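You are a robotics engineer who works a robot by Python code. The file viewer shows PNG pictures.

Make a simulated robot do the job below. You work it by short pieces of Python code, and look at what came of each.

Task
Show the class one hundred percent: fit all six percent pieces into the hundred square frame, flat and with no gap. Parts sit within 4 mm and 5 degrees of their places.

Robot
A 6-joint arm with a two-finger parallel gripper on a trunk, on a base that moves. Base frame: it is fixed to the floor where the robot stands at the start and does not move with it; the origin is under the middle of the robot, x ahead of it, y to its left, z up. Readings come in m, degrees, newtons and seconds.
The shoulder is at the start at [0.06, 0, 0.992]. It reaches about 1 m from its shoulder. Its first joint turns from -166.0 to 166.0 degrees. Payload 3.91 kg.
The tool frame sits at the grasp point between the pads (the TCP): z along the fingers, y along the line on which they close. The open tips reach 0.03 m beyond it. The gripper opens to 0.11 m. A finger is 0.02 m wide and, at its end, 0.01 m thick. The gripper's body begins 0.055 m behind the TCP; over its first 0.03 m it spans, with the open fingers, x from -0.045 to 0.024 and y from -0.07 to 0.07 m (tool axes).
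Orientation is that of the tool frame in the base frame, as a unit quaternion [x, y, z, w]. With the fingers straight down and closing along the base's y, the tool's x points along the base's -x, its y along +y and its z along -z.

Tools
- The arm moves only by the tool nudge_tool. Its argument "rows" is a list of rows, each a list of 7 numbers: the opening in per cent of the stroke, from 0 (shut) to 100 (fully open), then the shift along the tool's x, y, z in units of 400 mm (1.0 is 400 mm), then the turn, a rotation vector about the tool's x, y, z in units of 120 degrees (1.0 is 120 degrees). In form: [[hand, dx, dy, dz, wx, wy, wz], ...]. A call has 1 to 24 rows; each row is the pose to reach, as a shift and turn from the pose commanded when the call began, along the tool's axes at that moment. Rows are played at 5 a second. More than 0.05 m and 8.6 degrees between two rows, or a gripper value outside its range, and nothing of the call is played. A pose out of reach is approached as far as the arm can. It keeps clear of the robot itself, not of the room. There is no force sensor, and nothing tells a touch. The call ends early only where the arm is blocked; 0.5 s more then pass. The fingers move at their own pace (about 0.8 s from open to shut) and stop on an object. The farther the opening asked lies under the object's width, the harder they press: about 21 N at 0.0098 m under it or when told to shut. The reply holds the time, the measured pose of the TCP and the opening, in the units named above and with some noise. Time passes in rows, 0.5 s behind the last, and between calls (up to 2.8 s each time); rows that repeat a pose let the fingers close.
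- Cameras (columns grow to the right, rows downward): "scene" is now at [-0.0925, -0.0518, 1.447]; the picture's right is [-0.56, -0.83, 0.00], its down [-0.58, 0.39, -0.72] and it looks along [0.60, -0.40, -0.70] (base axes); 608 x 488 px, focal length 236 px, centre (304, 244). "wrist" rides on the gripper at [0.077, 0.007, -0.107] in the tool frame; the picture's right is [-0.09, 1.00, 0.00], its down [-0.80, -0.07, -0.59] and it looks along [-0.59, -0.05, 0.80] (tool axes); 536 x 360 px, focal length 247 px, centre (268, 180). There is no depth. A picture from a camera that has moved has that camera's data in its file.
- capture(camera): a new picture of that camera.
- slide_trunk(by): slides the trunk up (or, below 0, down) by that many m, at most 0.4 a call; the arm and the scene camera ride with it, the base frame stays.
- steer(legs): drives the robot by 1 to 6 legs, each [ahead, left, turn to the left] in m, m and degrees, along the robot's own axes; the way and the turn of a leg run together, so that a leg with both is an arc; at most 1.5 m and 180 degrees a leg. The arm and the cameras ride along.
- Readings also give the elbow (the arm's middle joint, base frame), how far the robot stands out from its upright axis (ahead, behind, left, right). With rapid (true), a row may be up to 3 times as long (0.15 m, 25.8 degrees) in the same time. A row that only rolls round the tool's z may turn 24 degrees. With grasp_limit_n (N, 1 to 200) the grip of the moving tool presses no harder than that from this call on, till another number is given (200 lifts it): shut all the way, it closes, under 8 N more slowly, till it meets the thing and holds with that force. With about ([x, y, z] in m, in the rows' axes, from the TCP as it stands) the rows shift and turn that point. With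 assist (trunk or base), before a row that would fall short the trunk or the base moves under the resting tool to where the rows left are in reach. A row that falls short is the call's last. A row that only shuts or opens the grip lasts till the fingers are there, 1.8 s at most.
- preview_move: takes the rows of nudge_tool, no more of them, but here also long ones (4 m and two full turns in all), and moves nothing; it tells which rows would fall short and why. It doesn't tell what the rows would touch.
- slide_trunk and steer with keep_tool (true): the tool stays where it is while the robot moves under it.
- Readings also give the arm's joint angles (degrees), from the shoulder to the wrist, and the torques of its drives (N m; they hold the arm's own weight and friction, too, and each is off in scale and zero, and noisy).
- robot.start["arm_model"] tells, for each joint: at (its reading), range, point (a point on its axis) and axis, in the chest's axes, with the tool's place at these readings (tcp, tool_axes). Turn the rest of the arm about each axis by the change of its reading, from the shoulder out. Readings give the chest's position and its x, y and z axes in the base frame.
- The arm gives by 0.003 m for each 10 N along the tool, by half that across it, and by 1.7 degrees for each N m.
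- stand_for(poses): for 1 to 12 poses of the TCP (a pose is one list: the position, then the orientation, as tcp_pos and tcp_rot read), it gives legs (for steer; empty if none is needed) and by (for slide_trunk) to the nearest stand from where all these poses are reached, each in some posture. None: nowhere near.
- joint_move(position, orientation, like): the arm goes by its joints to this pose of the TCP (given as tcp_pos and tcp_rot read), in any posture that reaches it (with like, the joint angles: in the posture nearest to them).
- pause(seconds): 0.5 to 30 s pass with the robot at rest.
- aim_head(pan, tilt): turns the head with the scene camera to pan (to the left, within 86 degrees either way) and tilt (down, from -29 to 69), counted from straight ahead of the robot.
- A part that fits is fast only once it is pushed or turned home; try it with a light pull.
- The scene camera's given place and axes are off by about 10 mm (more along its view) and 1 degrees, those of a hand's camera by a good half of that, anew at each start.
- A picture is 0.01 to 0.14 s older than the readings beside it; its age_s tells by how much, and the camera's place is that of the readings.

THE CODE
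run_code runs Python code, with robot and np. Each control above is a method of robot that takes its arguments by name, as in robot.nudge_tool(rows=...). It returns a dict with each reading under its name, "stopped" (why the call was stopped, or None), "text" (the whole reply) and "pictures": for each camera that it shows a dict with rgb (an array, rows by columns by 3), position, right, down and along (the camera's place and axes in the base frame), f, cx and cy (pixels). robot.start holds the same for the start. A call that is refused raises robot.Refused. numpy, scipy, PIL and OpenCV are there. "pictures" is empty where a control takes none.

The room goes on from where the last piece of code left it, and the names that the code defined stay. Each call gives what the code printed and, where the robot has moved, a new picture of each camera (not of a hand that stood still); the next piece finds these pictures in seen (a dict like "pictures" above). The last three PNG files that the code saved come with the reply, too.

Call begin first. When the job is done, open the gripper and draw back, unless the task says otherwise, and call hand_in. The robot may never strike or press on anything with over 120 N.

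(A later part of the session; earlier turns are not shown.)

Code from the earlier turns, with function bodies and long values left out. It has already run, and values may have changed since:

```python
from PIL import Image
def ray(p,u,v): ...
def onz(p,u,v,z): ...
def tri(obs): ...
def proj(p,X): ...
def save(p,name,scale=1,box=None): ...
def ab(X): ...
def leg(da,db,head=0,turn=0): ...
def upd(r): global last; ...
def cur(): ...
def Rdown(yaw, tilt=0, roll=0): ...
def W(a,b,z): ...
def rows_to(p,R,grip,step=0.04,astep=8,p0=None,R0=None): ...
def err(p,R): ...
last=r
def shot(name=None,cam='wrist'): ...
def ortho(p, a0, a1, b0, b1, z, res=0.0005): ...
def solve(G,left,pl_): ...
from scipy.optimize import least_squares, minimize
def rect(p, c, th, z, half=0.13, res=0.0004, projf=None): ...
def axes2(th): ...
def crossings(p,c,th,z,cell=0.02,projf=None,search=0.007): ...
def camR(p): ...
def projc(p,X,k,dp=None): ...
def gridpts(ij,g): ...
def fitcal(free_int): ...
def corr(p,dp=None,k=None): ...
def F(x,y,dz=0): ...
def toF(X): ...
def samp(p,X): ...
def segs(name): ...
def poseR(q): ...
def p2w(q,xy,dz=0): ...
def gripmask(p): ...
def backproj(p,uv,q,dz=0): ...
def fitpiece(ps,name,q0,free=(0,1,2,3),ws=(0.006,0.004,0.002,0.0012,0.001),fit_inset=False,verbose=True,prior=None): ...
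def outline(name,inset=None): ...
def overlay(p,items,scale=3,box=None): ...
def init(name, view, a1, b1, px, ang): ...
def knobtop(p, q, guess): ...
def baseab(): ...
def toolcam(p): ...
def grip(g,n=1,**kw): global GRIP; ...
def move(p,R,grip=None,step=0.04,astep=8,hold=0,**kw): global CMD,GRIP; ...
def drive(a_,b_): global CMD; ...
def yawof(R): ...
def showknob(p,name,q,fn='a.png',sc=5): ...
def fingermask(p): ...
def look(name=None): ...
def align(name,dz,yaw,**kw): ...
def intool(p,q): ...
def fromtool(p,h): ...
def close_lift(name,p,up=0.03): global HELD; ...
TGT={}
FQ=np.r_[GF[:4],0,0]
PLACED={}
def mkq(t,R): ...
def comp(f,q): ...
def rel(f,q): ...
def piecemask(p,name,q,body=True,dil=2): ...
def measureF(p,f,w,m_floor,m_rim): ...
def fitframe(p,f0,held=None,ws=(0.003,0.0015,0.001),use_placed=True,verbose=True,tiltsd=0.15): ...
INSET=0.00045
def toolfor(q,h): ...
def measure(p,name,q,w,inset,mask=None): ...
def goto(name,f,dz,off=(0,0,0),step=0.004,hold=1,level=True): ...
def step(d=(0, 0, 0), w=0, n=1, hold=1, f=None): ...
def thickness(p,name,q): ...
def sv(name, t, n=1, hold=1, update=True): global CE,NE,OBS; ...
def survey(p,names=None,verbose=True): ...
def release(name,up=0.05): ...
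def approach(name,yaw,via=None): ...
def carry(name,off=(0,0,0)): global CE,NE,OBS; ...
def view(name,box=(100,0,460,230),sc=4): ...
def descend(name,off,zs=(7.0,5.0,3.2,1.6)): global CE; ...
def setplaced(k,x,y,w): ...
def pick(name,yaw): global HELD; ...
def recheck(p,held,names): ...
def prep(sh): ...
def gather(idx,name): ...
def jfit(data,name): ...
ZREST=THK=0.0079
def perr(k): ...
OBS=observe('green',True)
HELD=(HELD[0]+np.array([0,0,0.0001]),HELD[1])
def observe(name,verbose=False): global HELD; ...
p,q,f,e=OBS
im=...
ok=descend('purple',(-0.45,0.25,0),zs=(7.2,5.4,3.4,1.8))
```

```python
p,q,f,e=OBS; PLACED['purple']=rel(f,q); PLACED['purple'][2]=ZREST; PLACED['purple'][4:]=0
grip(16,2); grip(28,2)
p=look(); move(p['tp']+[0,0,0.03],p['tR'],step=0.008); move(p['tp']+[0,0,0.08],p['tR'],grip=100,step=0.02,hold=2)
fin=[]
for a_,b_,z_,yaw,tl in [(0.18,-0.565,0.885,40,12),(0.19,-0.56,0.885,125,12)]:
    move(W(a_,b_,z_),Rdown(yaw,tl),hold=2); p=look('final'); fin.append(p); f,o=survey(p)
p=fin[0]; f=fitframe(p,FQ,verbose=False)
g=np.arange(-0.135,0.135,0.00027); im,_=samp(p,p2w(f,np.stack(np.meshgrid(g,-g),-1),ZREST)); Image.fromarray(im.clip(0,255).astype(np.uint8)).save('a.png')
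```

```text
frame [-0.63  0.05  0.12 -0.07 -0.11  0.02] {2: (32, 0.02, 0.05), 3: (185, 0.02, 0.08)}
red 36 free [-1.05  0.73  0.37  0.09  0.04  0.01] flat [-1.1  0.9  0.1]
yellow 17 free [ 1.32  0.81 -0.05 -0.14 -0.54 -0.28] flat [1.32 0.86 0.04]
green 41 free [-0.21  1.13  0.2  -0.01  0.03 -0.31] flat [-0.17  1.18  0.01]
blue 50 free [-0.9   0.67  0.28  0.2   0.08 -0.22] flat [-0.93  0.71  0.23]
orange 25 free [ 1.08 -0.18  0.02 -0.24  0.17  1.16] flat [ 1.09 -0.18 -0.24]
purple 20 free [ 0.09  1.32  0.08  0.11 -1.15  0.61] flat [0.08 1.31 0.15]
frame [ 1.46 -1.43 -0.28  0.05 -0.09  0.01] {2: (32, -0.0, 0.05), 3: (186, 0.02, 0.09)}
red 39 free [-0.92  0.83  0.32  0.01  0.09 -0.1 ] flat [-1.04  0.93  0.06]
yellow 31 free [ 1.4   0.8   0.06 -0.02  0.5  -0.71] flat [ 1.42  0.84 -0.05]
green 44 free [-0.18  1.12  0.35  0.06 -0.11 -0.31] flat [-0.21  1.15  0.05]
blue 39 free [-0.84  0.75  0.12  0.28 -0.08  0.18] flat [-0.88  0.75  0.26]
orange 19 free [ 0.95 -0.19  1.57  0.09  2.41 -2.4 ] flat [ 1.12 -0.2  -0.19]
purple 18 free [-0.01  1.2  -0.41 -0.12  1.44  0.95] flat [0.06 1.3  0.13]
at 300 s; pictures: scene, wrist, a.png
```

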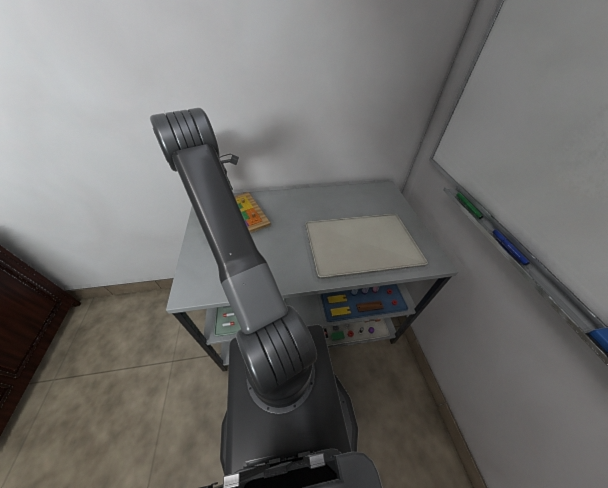

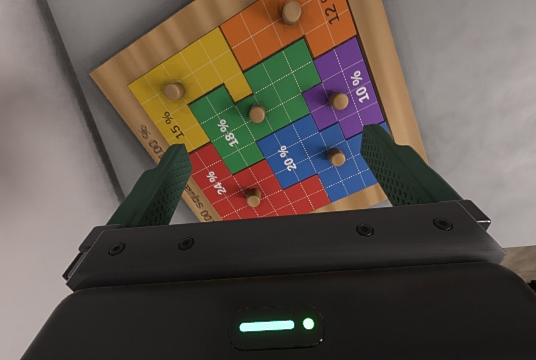

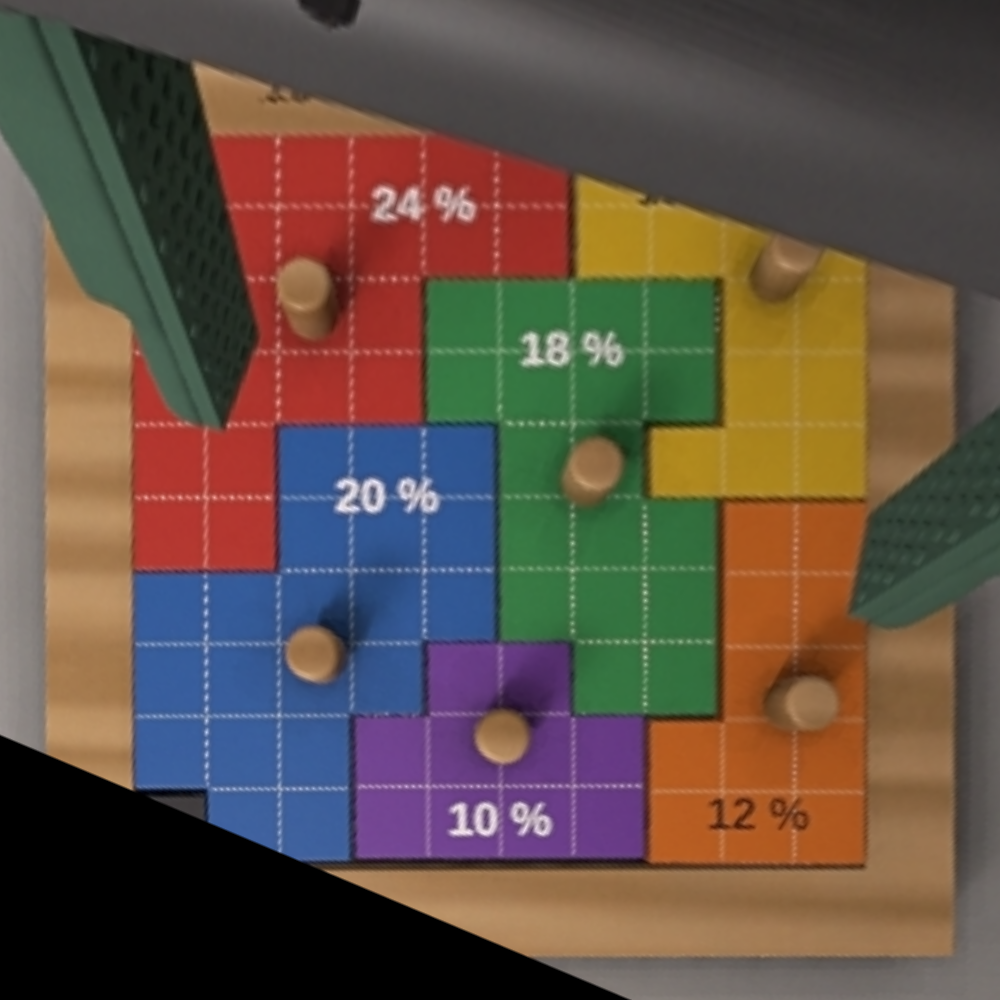

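```python
PLACED.update(o)
for a_,b_,z_,yaw,tl in [(0.16,-0.61,0.86,75,0),(0.17,-0.61,0.86,-10,0),(0.20,-0.58,0.87,-70,5),(0.185,-0.565,0.93,57,10)]:
    move(W(a_,b_,z_),Rdown(yaw,tl),hold=2); p=look('final'); p['lines_only']=True; fin.append(p)
fs=[fitframe(p,FQ,ws=(0.004,0.003,0.0015,0.001),verbose=False) for p in fin]
for k in PLACED:
    data=[]
    for p,f in zip(fin,fs):
        pp=dict(p); m=p['fmask'].copy()
        for o_ in PLACED: m|=piecemask(p,o_,comp(f,PLACED[o_]),False).astype(np.uint8)
        pp['fmask']=m; mm=measure(pp,k,comp(f,PLACED[k]),0.0015,INSET)
        if len(mm): data.append((pp,f,mm))
    def res(x):
        q=TGT[k]+np.r_[x[:3]/1000,x[3:]]
        return np.concatenate([((backproj(pp,mm[:,5:7],comp(f,q))-mm[:,:2])*mm[:,2:4]).sum(1)*1000 for pp,f,mm in data])
    so=least_squares(res,np.zeros(6),loss='cauchy',f_scale=0.1); print(k,'dx dy dz mm, yaw, tilts deg',so.x.round(2),len(so.fun),'mad %.2f'%np.median(np.abs(so.fun)))
save(fin[-1],'a.png',4,(130,0,430,220))
```

```text
red dx dy dz mm, yaw, tilts deg [-1.03  0.88  0.06  0.05  0.1   0.03] 190 mad 0.06
yellow dx dy dz mm, yaw, tilts deg [ 1.41  0.86 -0.03 -0.05  0.05 -0.25] 142 mad 0.04
green dx dy dz mm, yaw, tilts deg [-0.19  1.15  0.03  0.03  0.02 -0.09] 248 mad 0.05
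blue dx dy dz mm, yaw, tilts deg [-0.9   0.75  0.05  0.22  0.    0.07] 239 mad 0.04
orange dx dy dz mm, yaw, tilts deg [ 1.1  -0.18 -0.04 -0.21  0.23  0.54] 135 mad 0.06
purple dx dy dz mm, yaw, tilts deg [0.06 1.32 0.   0.12 0.18 0.11] 105 mad 0.03
at 311 s; pictures: scene, wrist, a.png
```

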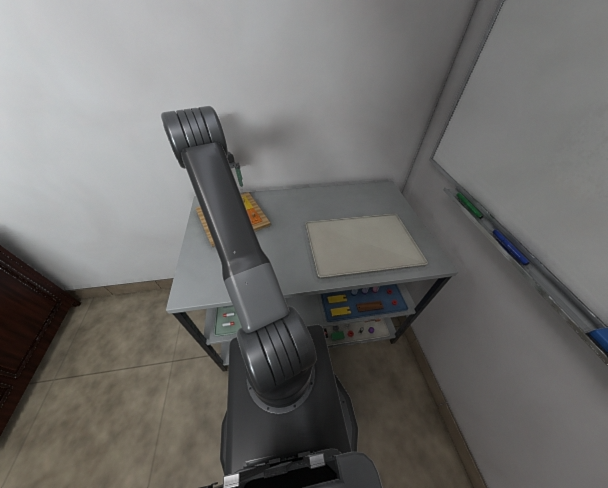

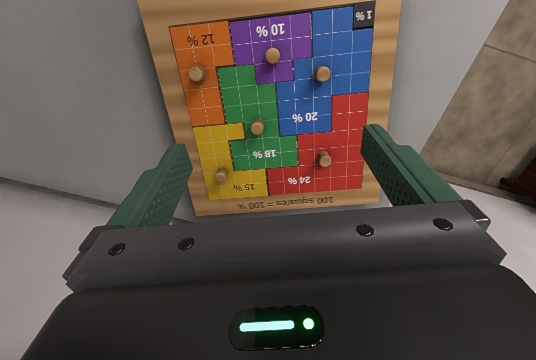

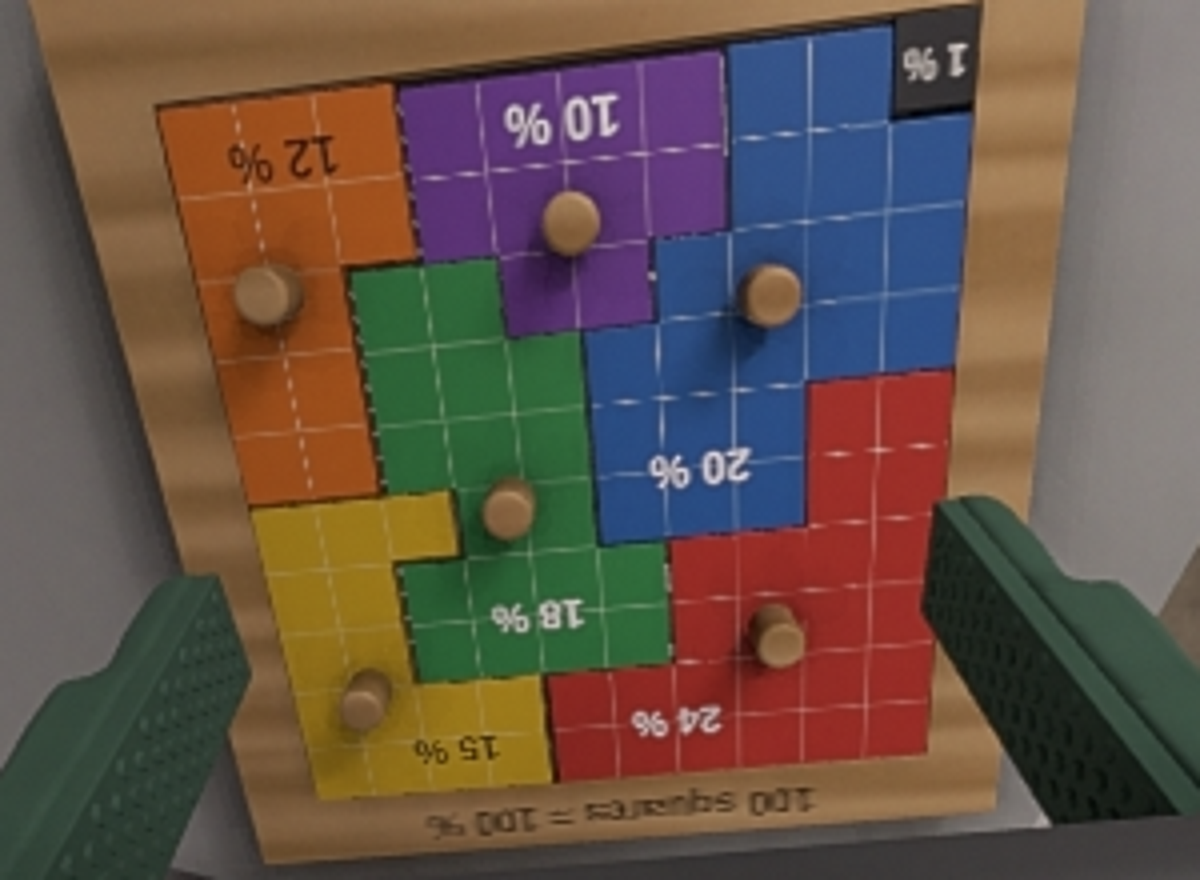

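```python
move(W(0.1,-0.62,1.0),Rdown(40))
move(W(-0.12,-0.85,1.02),Rdown(35),hold=2)
upd(robot.pause(seconds=2)); print(last['text'])
Sn=shot(cam='scene'); save(Sn,'a.png',4,(150,150,490,330))
```

```text
t: 316.4
tcp_pos: [0.3919, -0.7633, 1.021]
tcp_rot: [-0.299, 0.954, 0.001, 0.0]
grip_width: 0.11
joint angles: [12.1, 15.0, 0.0, 99.2, 0.1, 65.8, -11.0]
joint torques: [0.05, -15.03, 0.55, -5.45, -0.32, -0.07, -0.23]
elbow: [0.0854, -0.8288, 1.4229]
trunk travel left (down, up): [-0.407, 0.133]
robot x, y, heading: [-0.0194, -0.8933, 36.0]
stands out: [0.471, 0.28, 0.28, 0.28]
chest position: [-0.0198, -0.8905, 0.9923]
chest axes: [[0.8084, 0.5887, -0.0005], [-0.5887, 0.8084, 0.0003], [0.0006, 0.0, 1.0]]
head pan, tilt: [-10.1, 48.0]
at 316 s; pictures: scene, wrist, a.png
```

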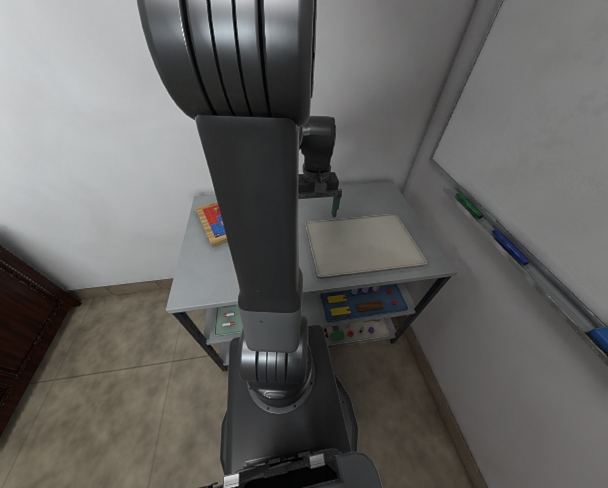

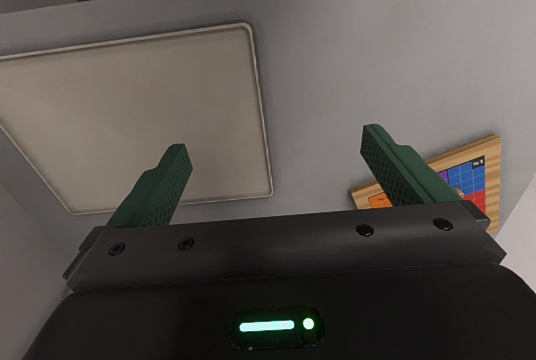

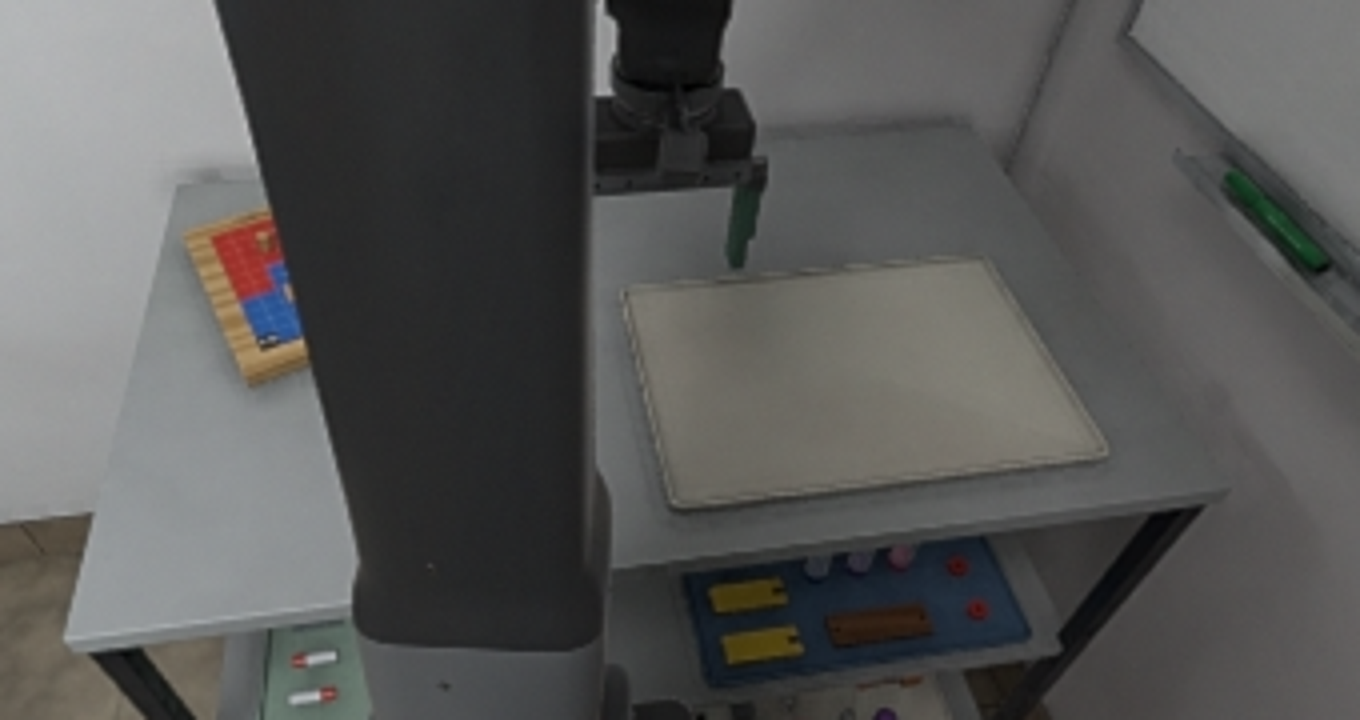

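Request:
hand_in()

```text
Handed in.
```

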